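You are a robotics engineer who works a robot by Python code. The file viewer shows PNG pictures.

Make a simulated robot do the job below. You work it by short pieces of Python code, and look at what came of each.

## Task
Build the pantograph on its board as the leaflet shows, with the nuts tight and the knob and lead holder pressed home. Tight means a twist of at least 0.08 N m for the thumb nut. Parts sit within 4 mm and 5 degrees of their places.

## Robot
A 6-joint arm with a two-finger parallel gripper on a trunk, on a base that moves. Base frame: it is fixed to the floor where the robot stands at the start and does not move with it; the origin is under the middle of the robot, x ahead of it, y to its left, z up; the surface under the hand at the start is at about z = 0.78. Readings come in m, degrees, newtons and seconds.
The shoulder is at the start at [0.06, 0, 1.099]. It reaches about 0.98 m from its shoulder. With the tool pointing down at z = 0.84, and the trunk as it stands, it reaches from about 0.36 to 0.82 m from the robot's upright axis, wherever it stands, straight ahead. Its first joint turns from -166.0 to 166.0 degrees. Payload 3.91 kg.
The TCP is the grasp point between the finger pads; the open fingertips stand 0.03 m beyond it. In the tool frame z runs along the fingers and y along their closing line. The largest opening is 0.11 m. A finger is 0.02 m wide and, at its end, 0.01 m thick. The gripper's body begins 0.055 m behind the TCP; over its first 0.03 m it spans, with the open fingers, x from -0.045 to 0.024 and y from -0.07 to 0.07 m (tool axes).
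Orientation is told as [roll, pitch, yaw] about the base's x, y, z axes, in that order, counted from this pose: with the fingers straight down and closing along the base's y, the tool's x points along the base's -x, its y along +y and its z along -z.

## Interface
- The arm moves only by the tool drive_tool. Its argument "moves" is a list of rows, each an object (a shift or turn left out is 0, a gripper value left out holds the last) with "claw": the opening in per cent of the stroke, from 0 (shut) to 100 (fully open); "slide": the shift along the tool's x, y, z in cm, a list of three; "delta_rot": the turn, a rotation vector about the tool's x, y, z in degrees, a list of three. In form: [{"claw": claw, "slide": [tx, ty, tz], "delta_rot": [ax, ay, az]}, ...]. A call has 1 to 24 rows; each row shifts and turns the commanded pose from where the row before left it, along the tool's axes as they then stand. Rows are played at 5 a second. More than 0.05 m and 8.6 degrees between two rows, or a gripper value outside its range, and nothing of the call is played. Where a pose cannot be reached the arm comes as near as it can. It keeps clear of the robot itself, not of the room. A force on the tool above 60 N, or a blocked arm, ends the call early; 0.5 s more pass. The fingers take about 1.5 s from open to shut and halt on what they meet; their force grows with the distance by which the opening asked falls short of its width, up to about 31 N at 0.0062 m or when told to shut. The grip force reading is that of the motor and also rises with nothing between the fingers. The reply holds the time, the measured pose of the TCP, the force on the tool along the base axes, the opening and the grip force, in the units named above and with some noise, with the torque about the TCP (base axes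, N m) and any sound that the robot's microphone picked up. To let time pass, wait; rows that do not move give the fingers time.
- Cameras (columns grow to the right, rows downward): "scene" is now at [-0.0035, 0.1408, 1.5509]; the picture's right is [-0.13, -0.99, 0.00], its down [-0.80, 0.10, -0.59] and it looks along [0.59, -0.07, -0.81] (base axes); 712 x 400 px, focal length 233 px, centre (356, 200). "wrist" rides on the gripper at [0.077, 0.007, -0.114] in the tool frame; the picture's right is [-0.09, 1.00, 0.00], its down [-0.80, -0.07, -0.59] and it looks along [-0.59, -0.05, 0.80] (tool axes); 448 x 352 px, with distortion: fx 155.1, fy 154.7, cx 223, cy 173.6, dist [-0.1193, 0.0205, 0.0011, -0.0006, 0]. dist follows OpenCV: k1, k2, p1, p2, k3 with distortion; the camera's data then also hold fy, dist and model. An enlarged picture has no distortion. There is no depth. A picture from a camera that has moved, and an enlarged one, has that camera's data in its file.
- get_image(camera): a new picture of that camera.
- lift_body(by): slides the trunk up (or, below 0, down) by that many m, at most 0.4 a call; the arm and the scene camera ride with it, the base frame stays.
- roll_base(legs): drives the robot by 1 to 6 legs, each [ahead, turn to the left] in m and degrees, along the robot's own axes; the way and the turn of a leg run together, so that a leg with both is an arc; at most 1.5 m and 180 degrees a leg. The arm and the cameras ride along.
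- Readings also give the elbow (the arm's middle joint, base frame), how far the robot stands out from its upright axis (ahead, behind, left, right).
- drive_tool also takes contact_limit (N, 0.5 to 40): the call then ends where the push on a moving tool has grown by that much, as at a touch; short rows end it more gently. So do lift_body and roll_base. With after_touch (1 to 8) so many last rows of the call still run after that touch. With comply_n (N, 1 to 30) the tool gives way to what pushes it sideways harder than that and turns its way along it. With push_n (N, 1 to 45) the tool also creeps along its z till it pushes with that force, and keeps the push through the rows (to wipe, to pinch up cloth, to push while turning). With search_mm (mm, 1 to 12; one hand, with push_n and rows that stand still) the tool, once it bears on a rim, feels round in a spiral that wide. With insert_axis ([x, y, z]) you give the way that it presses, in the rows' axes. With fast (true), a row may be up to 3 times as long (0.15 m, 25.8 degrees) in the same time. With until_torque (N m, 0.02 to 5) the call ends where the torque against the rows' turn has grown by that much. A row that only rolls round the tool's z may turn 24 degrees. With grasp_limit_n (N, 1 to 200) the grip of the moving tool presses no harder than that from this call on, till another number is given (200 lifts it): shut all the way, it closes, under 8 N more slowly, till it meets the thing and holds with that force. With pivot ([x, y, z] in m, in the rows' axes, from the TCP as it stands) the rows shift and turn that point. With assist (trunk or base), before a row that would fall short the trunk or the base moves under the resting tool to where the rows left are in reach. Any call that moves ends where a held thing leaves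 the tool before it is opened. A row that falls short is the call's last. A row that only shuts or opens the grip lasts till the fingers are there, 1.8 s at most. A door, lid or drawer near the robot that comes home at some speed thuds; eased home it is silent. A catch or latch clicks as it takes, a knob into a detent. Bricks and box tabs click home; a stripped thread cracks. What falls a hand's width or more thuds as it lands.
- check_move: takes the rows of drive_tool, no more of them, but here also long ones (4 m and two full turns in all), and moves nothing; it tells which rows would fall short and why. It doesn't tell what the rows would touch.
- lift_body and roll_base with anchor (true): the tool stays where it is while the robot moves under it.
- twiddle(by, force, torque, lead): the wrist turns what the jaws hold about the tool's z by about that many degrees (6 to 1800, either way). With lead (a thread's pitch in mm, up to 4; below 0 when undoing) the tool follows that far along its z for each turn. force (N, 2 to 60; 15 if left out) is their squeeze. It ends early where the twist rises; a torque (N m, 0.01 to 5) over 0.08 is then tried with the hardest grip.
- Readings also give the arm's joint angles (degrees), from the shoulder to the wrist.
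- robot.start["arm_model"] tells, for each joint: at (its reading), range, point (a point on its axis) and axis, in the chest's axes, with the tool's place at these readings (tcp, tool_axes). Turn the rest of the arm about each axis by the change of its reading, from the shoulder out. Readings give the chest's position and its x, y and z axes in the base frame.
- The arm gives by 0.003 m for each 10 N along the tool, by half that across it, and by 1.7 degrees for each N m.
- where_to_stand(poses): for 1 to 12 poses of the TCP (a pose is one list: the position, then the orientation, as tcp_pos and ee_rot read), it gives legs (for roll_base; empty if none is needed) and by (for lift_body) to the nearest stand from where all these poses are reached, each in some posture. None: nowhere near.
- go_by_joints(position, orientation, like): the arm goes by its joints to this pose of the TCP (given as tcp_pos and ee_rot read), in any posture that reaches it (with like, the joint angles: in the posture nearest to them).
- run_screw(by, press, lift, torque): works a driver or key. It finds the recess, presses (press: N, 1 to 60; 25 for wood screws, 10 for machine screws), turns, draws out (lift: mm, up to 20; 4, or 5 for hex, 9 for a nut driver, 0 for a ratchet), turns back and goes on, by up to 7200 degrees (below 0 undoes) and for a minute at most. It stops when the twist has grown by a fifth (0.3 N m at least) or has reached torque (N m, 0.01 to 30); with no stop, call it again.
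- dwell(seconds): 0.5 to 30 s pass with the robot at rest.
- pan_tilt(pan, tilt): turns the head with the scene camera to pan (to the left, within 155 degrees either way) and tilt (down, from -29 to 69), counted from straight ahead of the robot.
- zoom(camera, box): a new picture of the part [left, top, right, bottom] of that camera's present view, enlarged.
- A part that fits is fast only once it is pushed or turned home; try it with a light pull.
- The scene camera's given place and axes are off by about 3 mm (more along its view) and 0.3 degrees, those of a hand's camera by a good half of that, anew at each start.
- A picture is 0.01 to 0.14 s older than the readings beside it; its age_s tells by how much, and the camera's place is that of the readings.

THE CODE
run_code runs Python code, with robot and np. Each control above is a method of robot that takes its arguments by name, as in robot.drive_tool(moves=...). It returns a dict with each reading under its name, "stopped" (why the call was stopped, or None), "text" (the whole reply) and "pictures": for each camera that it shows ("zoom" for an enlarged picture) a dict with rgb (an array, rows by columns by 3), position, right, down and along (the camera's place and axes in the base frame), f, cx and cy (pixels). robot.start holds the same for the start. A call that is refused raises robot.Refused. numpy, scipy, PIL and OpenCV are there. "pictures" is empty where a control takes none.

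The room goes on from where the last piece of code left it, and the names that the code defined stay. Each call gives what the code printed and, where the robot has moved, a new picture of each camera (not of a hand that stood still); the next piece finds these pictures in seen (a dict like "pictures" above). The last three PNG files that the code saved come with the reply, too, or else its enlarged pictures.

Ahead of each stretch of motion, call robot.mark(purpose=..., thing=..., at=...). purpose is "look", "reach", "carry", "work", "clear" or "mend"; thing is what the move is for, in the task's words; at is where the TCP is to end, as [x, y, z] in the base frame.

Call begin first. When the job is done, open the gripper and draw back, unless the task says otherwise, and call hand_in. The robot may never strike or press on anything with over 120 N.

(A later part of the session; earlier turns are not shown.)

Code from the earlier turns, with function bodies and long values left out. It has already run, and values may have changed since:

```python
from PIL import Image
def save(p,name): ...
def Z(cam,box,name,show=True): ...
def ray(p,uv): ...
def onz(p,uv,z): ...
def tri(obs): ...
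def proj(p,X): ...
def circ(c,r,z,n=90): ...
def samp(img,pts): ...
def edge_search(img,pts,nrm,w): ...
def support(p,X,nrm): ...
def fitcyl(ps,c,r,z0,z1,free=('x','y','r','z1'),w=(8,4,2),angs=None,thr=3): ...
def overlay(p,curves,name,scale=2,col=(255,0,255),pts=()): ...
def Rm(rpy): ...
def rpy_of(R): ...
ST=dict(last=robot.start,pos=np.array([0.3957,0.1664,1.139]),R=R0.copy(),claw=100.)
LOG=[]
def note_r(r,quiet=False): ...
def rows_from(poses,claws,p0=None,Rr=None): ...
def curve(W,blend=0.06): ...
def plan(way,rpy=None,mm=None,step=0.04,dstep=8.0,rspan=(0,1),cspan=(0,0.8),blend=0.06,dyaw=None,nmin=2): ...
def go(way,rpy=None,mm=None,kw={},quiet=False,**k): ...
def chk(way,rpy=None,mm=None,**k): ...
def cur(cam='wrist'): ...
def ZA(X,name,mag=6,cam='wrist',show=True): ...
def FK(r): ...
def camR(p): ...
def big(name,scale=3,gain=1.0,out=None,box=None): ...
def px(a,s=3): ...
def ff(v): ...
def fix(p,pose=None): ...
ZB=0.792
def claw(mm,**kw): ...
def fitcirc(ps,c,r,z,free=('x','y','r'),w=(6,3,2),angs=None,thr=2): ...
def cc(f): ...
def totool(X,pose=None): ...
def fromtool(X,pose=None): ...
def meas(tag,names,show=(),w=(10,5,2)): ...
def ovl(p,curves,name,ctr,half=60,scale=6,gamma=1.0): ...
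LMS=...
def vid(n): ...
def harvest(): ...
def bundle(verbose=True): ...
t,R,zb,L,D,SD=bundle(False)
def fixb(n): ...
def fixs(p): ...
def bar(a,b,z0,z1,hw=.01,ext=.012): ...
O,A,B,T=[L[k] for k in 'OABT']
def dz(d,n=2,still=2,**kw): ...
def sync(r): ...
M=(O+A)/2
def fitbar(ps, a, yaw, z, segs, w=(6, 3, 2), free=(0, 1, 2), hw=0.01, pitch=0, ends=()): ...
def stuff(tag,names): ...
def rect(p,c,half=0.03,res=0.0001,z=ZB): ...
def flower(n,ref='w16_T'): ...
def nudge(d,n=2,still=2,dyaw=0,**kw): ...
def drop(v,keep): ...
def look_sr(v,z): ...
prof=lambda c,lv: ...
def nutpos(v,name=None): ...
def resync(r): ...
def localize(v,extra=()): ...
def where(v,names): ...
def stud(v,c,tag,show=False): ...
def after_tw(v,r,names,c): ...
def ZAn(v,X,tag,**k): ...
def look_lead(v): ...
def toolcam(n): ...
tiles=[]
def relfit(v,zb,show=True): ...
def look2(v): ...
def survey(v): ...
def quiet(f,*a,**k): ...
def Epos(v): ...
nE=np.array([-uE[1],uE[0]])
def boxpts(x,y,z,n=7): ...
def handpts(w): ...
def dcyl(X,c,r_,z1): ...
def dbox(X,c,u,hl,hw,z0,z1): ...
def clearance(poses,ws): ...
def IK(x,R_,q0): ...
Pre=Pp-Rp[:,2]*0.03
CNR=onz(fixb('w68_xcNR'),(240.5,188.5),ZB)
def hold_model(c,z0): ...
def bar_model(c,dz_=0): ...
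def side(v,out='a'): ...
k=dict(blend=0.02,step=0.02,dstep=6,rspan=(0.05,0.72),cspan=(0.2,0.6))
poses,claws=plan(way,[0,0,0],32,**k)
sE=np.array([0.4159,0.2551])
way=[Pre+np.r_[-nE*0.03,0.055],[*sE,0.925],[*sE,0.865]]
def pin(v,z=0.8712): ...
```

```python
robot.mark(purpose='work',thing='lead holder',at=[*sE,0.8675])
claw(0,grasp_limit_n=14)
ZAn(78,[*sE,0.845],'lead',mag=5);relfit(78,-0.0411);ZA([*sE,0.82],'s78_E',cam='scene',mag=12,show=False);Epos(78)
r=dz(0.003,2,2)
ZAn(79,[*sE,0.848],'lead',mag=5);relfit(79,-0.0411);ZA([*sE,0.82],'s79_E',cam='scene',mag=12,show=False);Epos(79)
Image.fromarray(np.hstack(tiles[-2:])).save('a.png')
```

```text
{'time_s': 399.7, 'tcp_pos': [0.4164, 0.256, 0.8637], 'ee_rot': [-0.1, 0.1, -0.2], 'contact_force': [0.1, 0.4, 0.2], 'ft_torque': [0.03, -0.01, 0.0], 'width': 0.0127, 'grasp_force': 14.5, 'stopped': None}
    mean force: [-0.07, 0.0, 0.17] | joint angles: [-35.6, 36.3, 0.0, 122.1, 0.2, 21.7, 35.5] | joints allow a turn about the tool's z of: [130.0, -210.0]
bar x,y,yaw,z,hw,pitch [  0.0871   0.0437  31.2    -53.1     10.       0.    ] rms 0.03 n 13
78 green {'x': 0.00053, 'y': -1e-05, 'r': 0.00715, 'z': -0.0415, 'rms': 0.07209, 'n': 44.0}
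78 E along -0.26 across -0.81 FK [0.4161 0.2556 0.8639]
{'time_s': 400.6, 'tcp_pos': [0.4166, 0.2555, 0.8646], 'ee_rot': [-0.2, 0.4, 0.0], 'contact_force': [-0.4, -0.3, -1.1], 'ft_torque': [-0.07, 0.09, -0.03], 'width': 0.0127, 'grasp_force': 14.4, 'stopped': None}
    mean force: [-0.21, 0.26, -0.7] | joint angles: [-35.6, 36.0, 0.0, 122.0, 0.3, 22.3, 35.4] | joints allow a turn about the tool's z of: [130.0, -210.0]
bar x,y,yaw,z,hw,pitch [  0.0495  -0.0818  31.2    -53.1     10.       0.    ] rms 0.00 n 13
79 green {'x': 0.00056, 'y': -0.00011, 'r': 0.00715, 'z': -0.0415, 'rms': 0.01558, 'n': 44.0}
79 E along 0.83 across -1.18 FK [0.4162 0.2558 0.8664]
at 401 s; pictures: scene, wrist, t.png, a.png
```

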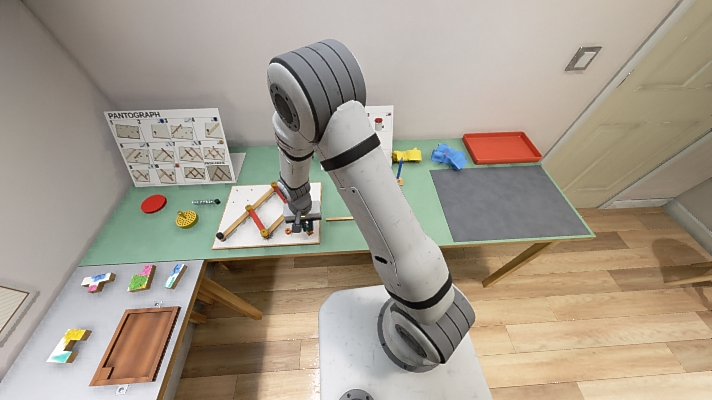

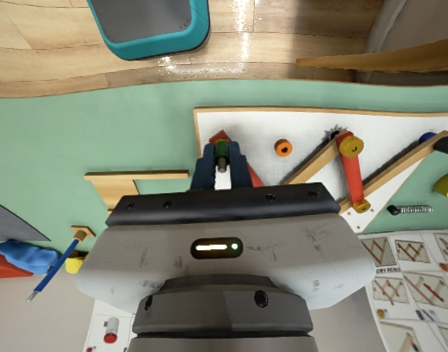

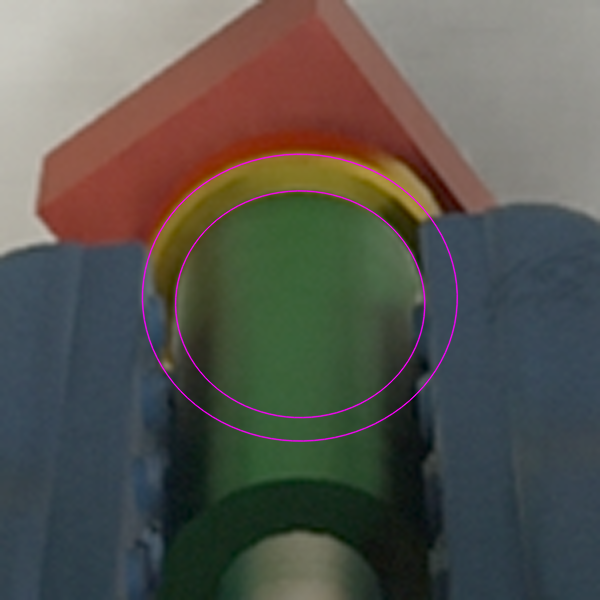

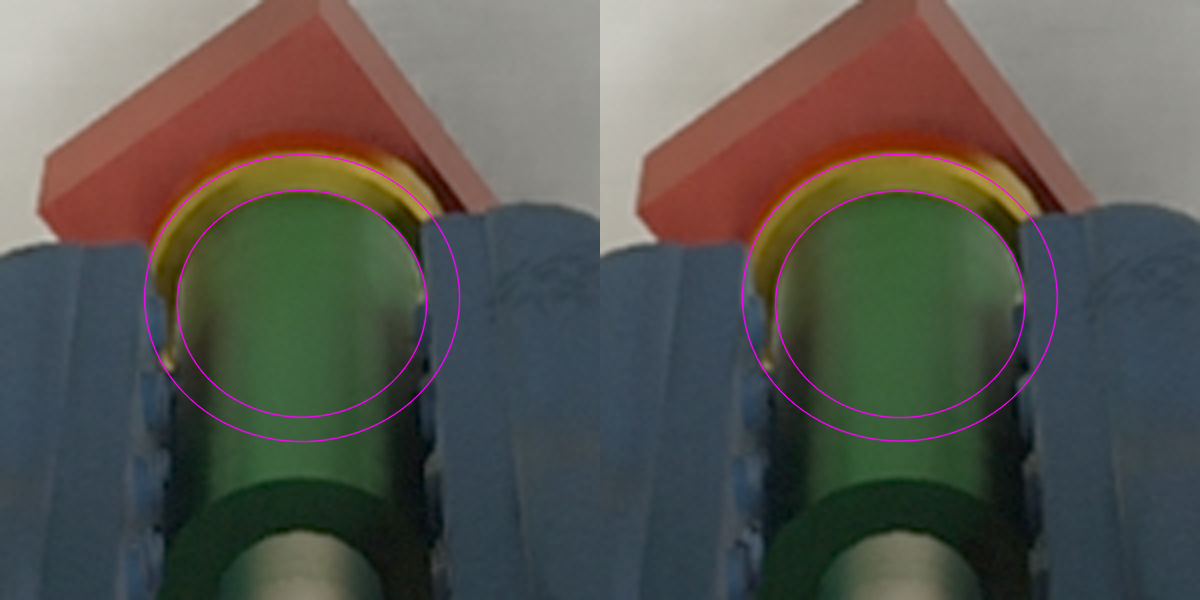

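```python
r=dz(-0.003,2,0)
robot.mark(purpose='clear',thing='lead holder',at=[*sE,0.918])
claw(38,grasp_limit_n=200)
pp=pin(80)
c=np.array(LMS['o'][0])
robot.mark(purpose='reach',thing='orange weight',at=[*c,0.8255])
r=go([[*sE,0.92],[*c,0.92],[c[0]+0.0003,c[1],0.8258]],blend=0.015,step=0.02)
ZAn(81,[*T,0.80],'fl');where(81,['o','p2','p0'])
f=fitcyl([fix('w81_o')],c,.011,ZB-D[81][2]/1000,ZB+.0113-D[81][2]/1000,w=(10,5,2),free=('x','y','r'));e=totool([f['x'],f['y'],f['z0']]);print('weight in tool',e*1000,f)
assert np.linalg.norm(e[:2])<0.002
print('pin',fitcirc([fixb(ZAn(81,[*sE,0.868],'pin'))],pp,.0025,.8712,w=(8,3,1.5),thr=1))
claw(0);LMS['o'][5]=81;hn=e[2]
robot.mark(purpose='carry',thing='orange weight',at=[*pp,0.8552+hn])
tg=pp+[0.0002+e[0],0]
r=go([[*c,0.925],[*tg,0.925],[*tg,0.8712+hn+0.008]],blend=0.018,step=0.02)
stuff('w82',['kO','p2','p0']);harvest();drop(82,['kO','p2','p0']);ZAn(82,[*T,0.80],'fl');localize(82);localize(82,[flower('w82_fl')])
p=fixb(ZAn(82,[*pp,0.865],'w'));z0=ST['pos'][2]+D[82][2]/1000-hn
f=fitcyl([p],ST['pos'][:2]+D[82][:2]/1000,.011,z0,z0+.0113,w=(8,4,2),free=('x','y','r'));fh=fitcirc([p],(f['x'],f['y']),.0046,z0+.012,w=(4,2),thr=1);print(f,fh,pp)
overlay(p,cc(f)+bar_model(sE+[0,0.0002])+hold_model(pp+[0.0003,0],.8232)[:2],'a',3)
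```

```text
{'time_s': 401.3, 'tcp_pos': [0.417, 0.2569, 0.8625], 'ee_rot': [0.1, 0.1, -0.1], 'contact_force': [0.3, -0.5, 1.9], 'ft_torque': [0.05, -0.04, 0.0], 'width': 0.0127, 'grasp_force': 14.2, 'stopped': None}
    joint angles: [-35.6, 36.3, 0.0, 122.0, 0.2, 21.6, 35.5] | joints allow a turn about the tool's z of: [130.0, -210.0]
{'time_s': 402.3, 'tcp_pos': [0.4171, 0.2569, 0.8622], 'ee_rot': [0.1, 0.1, -0.1], 'contact_force': [-0.3, 0.3, -0.6], 'ft_torque': [0.02, 0.01, 0.02], 'width': 0.0378, 'grasp_force': 0.1, 'stopped': None}
    mean force: [0.0, -0.09, 0.4] | joint angles: [-35.6, 36.4, 0.0, 122.0, 0.2, 21.6, 35.5] | joints allow a turn about the tool's z of: [130.0, -210.0]
view 80 ['o', 'p0', 'p2'] delta [ 0.65  0.36 -1.43  0.11  0.08 -0.05] sd [0.31 0.25 0.59 0.09 0.1  0.04] maxres 0.7
pin {'x': 0.41592, 'y': 0.25536, 'r': 0.0025, 'z': 0.8712, 'rms': 0.13316, 'n': 60.0} tcp [0.4165 0.2555 0.8636]
{'time_s': 405.4, 'tcp_pos': [0.4397, 0.3371, 0.8232], 'ee_rot': [0.1, 0.1, -0.1], 'contact_force': [-0.6, -0.2, -0.8], 'ft_torque': [-0.01, 0.02, 0.0], 'width': 0.0378, 'grasp_force': 0.1, 'stopped': None}
    joint angles: [-41.6, 46.3, 0.0, 108.6, 0.2, 25.1, 41.5] | joints allow a turn about the tool's z of: [130.0, -210.0]
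    rows 14 cmd [0.4386 0.3354 0.8258] [ 0.  0. -0.] err mm [ 1.1452  1.7129 -2.6   ]
view 81 ['o', 'p0', 'p2'] delta [-0.36  1.16 -1.65  0.09  0.   -0.22] sd [0.31 0.14 0.55 0.11 0.13 0.09] maxres 6.9
weight in tool [-0.0752 -1.2071 32.15  ] {'x': 0.43863, 'y': 0.33418, 'r': 0.01095, 'z0': 0.79365, 'z1': 0.80495, 'rms': 0.26469}
pin {'x': 0.41584, 'y': 0.25514, 'r': 0.00251, 'z': 0.8712, 'rms': 0.11588, 'n': 60.0}
{'time_s': 406.2, 'tcp_pos': [0.4397, 0.3371, 0.8232], 'ee_rot': [0.1, 0.1, -0.1], 'contact_force': [0.6, 0.2, 0.2], 'ft_torque': [-0.04, -0.01, 0.01], 'width': 0.0209, 'grasp_force': 31.0, 'stopped': None}
    mean force: [-0.16, -0.01, -0.02] | joint angles: [-41.6, 46.3, 0.0, 108.6, 0.2, 25.1, 41.5] | joints allow a turn about the tool's z of: [130.0, -210.0]
{'time_s': 409.0, 'tcp_pos': [0.4153, 0.2552, 0.9078], 'ee_rot': [0.0, 0.1, -0.1], 'contact_force': [-0.3, 0.0, -0.7], 'ft_torque': [0.01, -0.03, 0.01], 'width': 0.0209, 'grasp_force': 31.0, 'stopped': None}
    joint angles: [-35.7, 30.3, 0.0, 122.4, 0.2, 27.4, 35.6] | joints allow a turn about the tool's z of: [130.0, -210.0]
    rows 12 cmd [0.416  0.2554 0.9113] [ 0.  0. -0.] err mm [-0.7448 -0.16   -3.55  ]
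view 82 ['kO', 'p0', 'p2'] delta [-0.29  0.07 -1.93 -0.01 -0.1   0.04] sd [0.51 0.59 0.58 0.1  0.08 0.09] maxres 1.7
flower shift mm [-0.5 -0.3]
view 82 ['kO', 'p0', 'p2'] delta [-0.75 -0.24 -2.14  0.06 -0.11  0.01] sd [0.31 0.36 0.6  0.09 0.09 0.05] maxres 1.8
{'x': 0.41539, 'y': 0.25507, 'r': 0.01099, 'z0': 0.87706, 'z1': 0.88836, 'rms': 0.20145} {'x': 0.41528, 'y': 0.25512, 'r': 0.00463, 'z': 0.88906, 'rms': 0.2036, 'n': 60.0} [0.4159 0.2554]
at 409 s; pictures: scene, wrist, w80_lead.png, a.png
```

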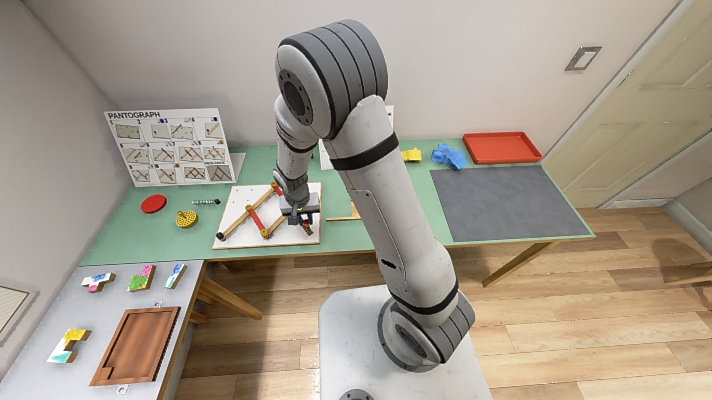

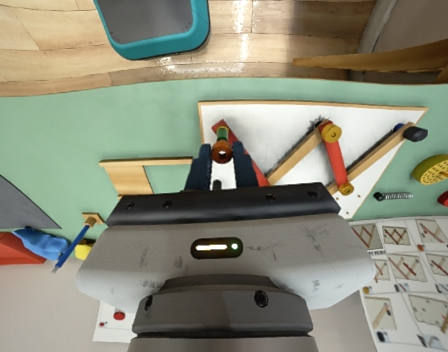

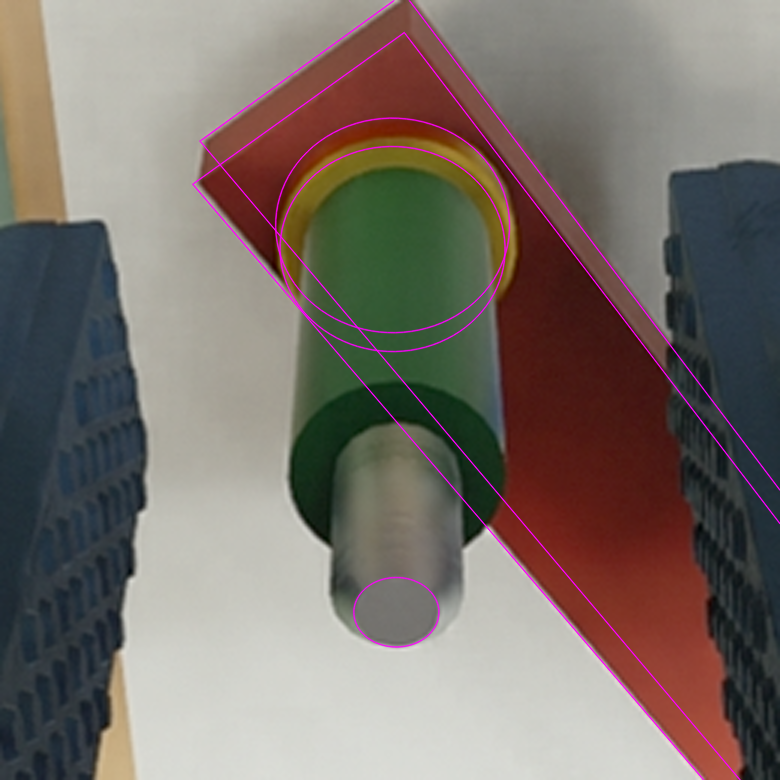

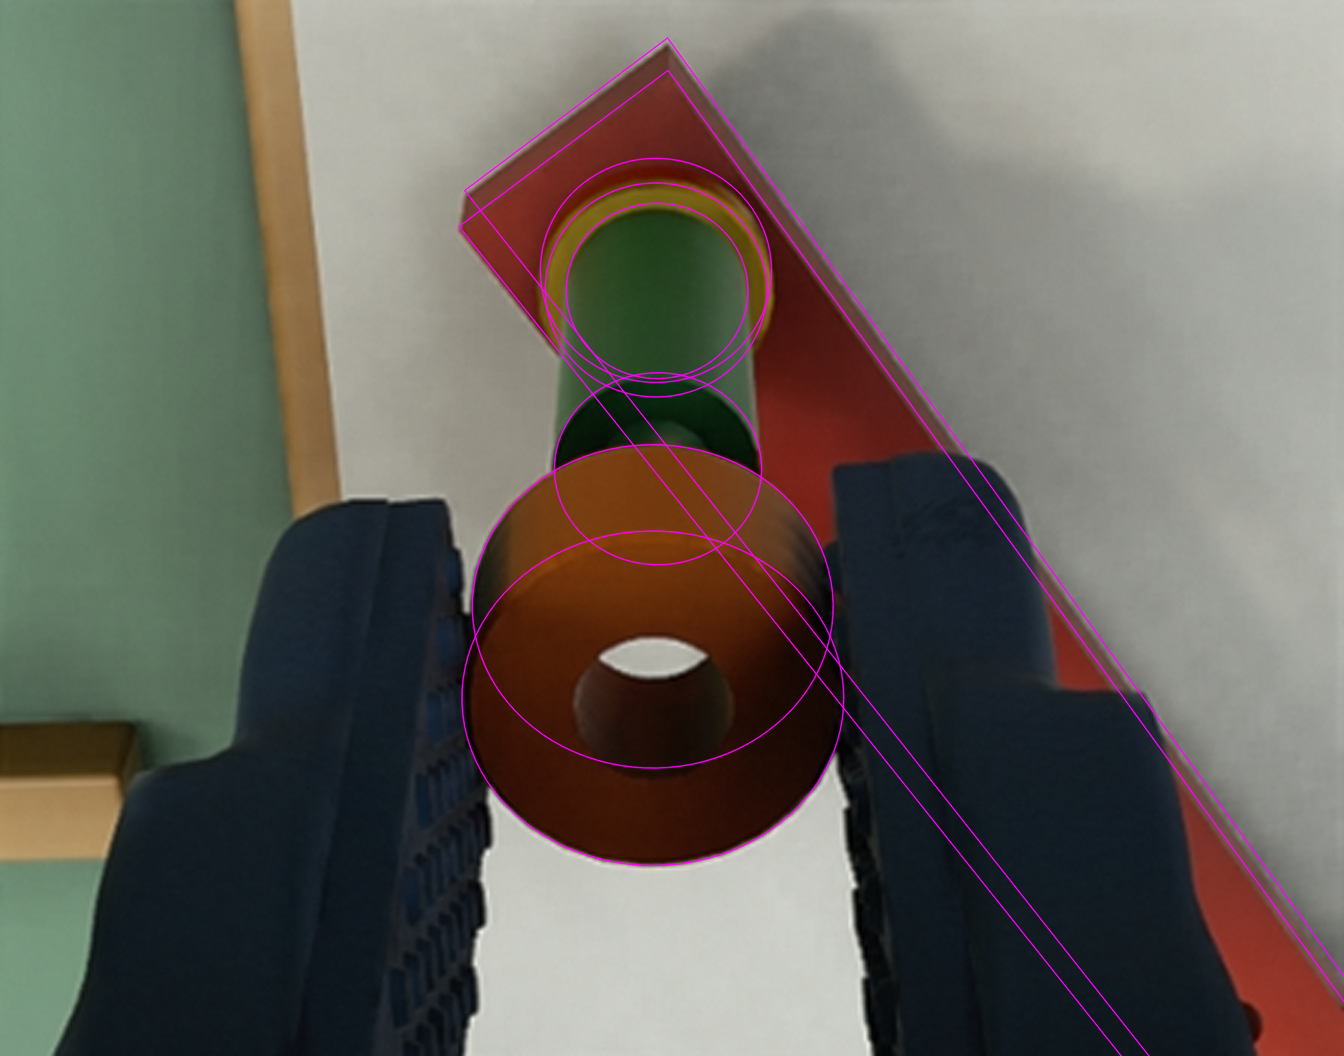

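```python
c=ST['pos'][:2]+[0.0007,0.00015];z=ST['pos'][2]
r=go([[*c,z-0.003],[*c,z-0.0222]],blend=0.001,step=0.003,kw=dict(contact_limit=4))
ZA([*pp,0.86],'w83_w');ZA([*pp,0.85],'s83_E',cam='scene',mag=12)
```

```text
{'time_s': 411.3, 'tcp_pos': [0.4179, 0.2562, 0.8875], 'ee_rot': [0.1, 0.1, -0.1], 'contact_force': [0.4, 0.2, -0.6], 'ft_torque': [0.0, 0.03, -0.02], 'width': 0.0209, 'grasp_force': 30.7, 'stopped': None}
    joint angles: [-35.6, 33.2, 0.0, 122.1, 0.2, 24.8, 35.5] | joints allow a turn about the tool's z of: [130.0, -210.0]
    rows 10 cmd [0.4167 0.2555 0.8891] [ 0.  0. -0.] err mm [ 1.1552  0.69   -1.65  ]
at 411 s; pictures: scene, wrist, w83_w.png, s83_E.png
```

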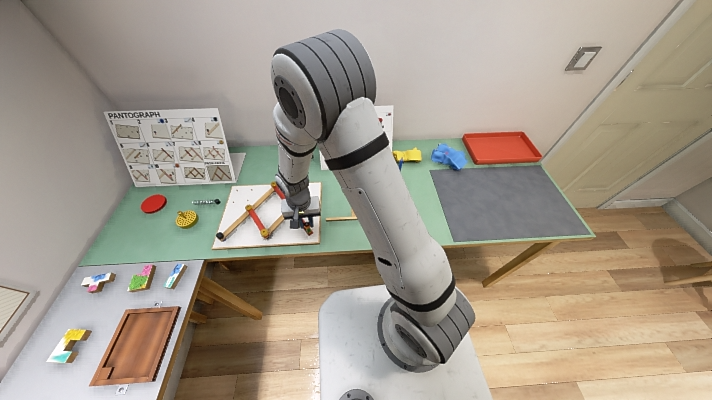

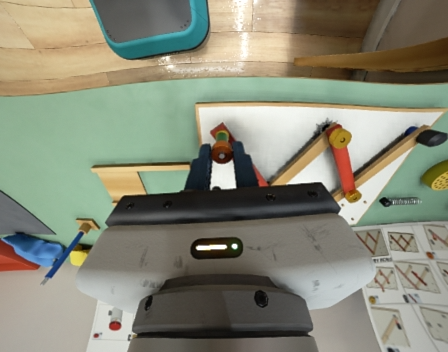

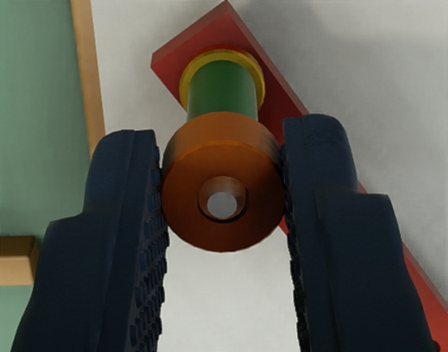

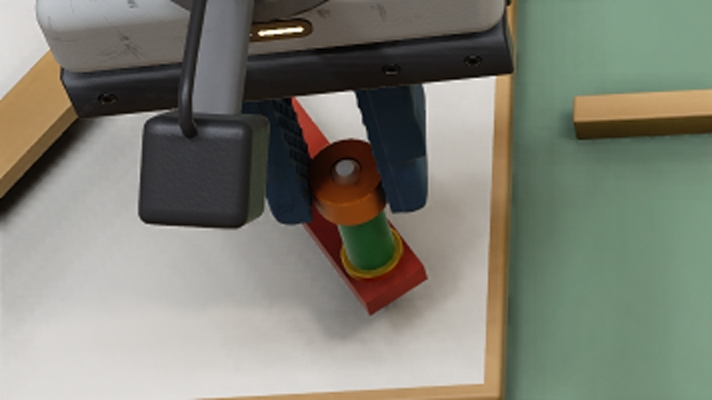

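```python
robot.mark(purpose='clear',thing='orange weight',at=[0.44,0.10,1.02])
claw(44)
ZA([*pp,0.86],'w84_w',show=False)
r=go([[*ST['pos'][:2],0.97],[0.44,0.10,1.02]],mm=80,blend=0.04,step=0.03,cspan=(0.4,0.9))
Z('scene',[208,178,326,250],'s85_board',False);s=fixs('s85_board')
f=fitcyl([s],LMS['p1'][0],.00275,ZB,ZB+.005,w=(3,2),free=('x','y','r'));print('peg',(np.array([f['x'],f['y']])-LMS['p1'][0])*1000)
f=fitcyl([s],LMS['p5'][0],.00275,ZB,ZB+.005,w=(3,2),free=('x','y','r'));print('peg',(np.array([f['x'],f['y']])-LMS['p5'][0])*1000)
for k_,c in dict(A=A,B=B,M=M,T=T).items():
    f=fitcyl([s],c,.0126,.821,.8308,w=(3,2,1.5),free=('x','y'));print('nut',k_,(np.array([f['x'],f['y']])-c)*1000,f['rms'])
print('weight',fitcyl([s],pp+[.0004,0],.011,.8552,.8665,w=(4,2,1.5),free=('z0','z1')))
pw=fix(ZAn(85,[*pp,0.84],'E'));print('weight 2 views',fitcyl([s,pw],pp,.011,.8552,.8665,w=(6,3,1.5),free=('x','y','z0','z1')))
overlay(s,[],'a',2);overlay(pw,[],'b',2)
Z('wrist',[225,70,405,211],'c')
```

```text
{'time_s': 412.1, 'tcp_pos': [0.4181, 0.2563, 0.8873], 'ee_rot': [0.1, 0.1, -0.1], 'contact_force': [-0.1, 0.0, -0.7], 'ft_torque': [0.02, 0.01, 0.02], 'width': 0.0436, 'grasp_force': 0.0, 'stopped': None}
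    mean force: [-0.08, 0.04, 0.01] | joint angles: [-35.6, 33.2, 0.0, 122.1, 0.2, 24.7, 35.5] | joints allow a turn about the tool's z of: [130.0, -210.0]
{'time_s': 414.6, 'tcp_pos': [0.4392, 0.1014, 1.0193], 'ee_rot': [-0.1, 0.1, 0.0], 'contact_force': [-1.3, 0.3, 0.3], 'ft_torque': [-0.02, 0.0, -0.03], 'width': 0.0798, 'grasp_force': 0.1, 'stopped': None}
    joint angles: [-15.0, 12.5, 0.0, 126.9, -0.1, 40.7, 15.1] | joints allow a turn about the tool's z of: [150.0, -180.0]
    rows 10 cmd [0.44 0.1  1.02] [ 0.  0. -0.] err mm [-0.8  1.4 -0.7]
peg [-0.09  0.01]
peg [-0.12 -0.01]
nut A [-0.4701 -0.8385] 0.23625
nut B [-0.7908 -0.86  ] 0.23912
nut M [-0.5197 -0.867 ] 0.23237
nut T [0.2114 0.3702] 0.24095
weight {'x': 0.41632, 'y': 0.25536, 'r': 0.011, 'z0': 0.85638, 'z1': 0.86722, 'rms': 0.12501}
weight 2 views {'x': 0.41784, 'y': 0.25602, 'r': 0.011, 'z0': 0.85395, 'z1': 0.86544, 'rms': 0.2225}
at 415 s; pictures: scene, wrist, a.png, b.png, c.png
```

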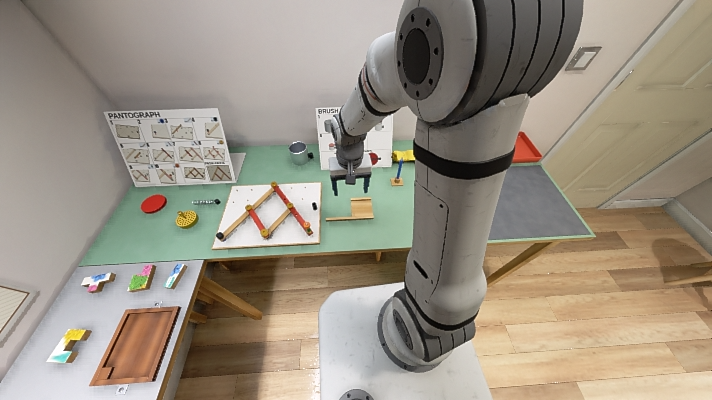

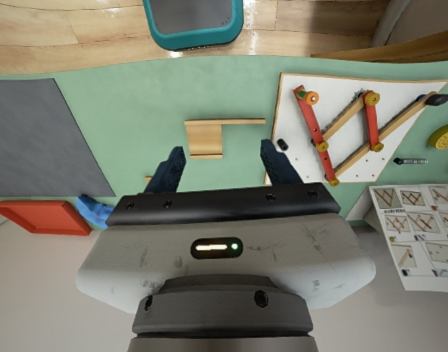

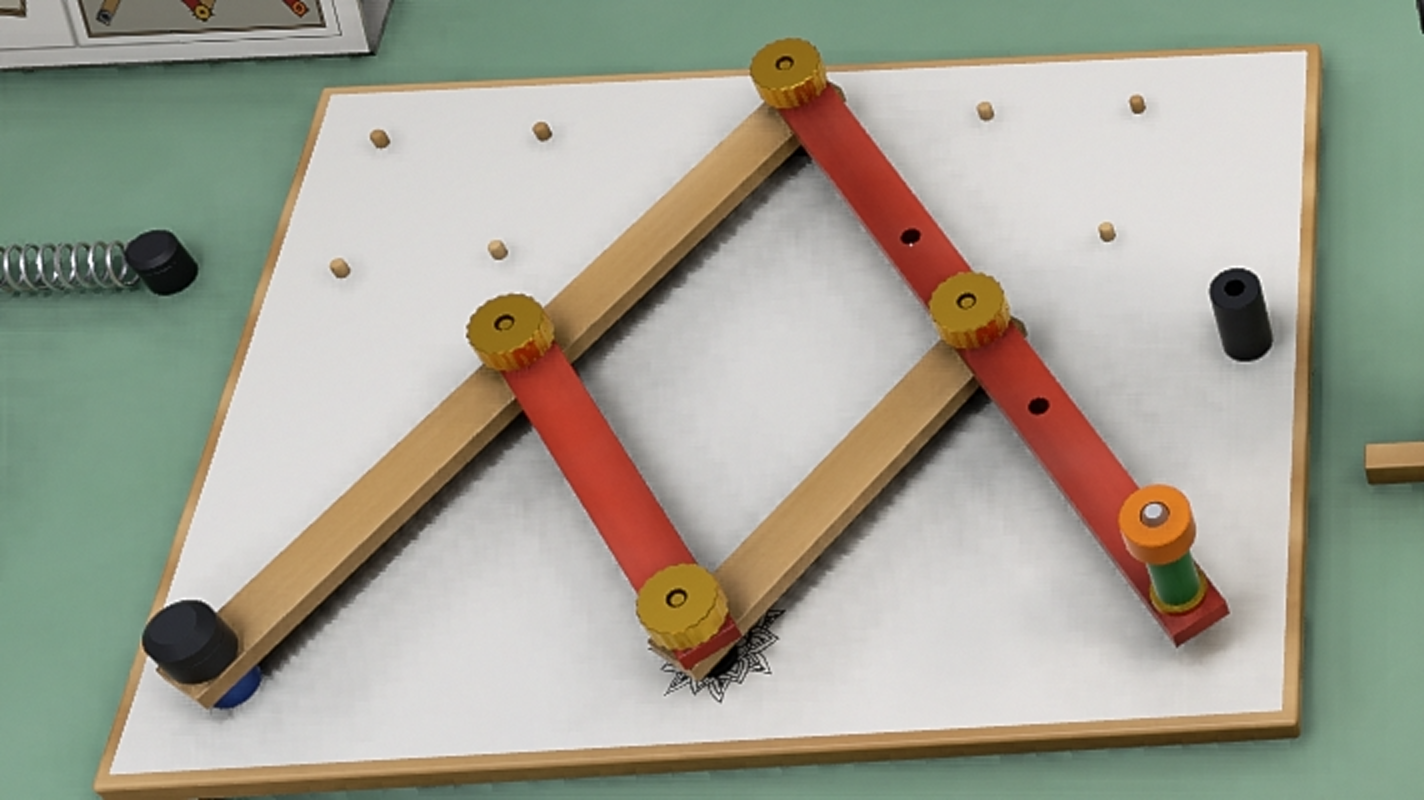

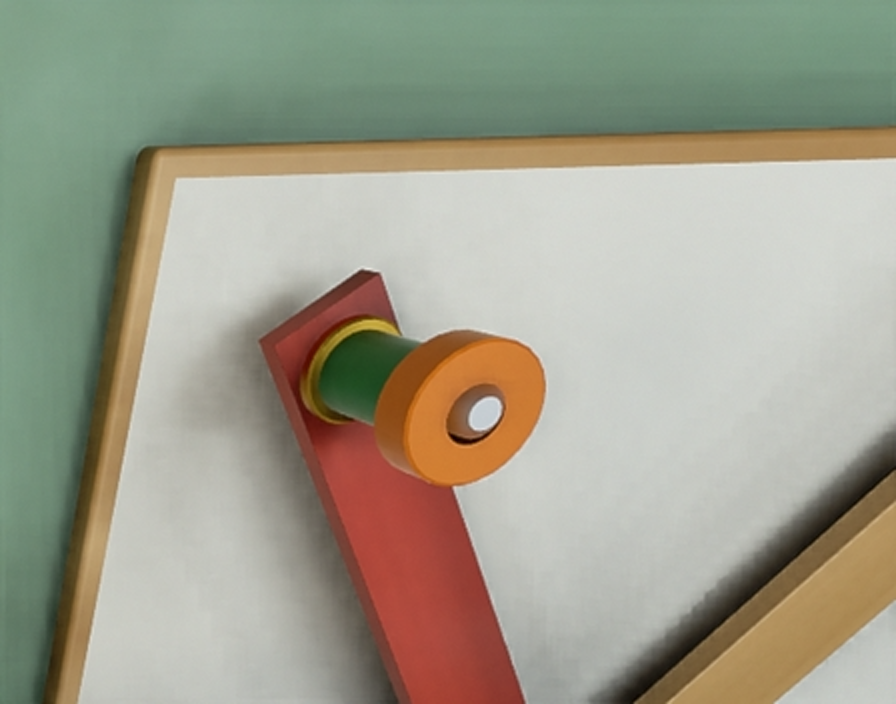

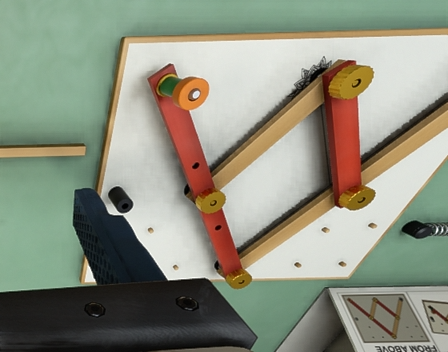

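```python
for r_ in LOG:
    for l in r_['text'].split('\n'):
        if 'heard' in l or 'twist' in l: print(r_['time_s'],l)
print(max(np.linalg.norm(r_['contact_force']) for r_ in LOG))
```

```text
54.1 heard: snap
170.8 stopped: the twist at the wrist rose to the torque asked for
229.2 stopped: the twist at the wrist rose to the torque asked for
291.2 stopped: the twist at the wrist rose to the torque asked for
346.4 stopped: the twist at the wrist rose to the torque asked for
390.5 heard: snap
25.058531481313903
at 415 s; pictures: none, as the robot has not moved
```

Request:
hand_in()

```text
Handed in.
```

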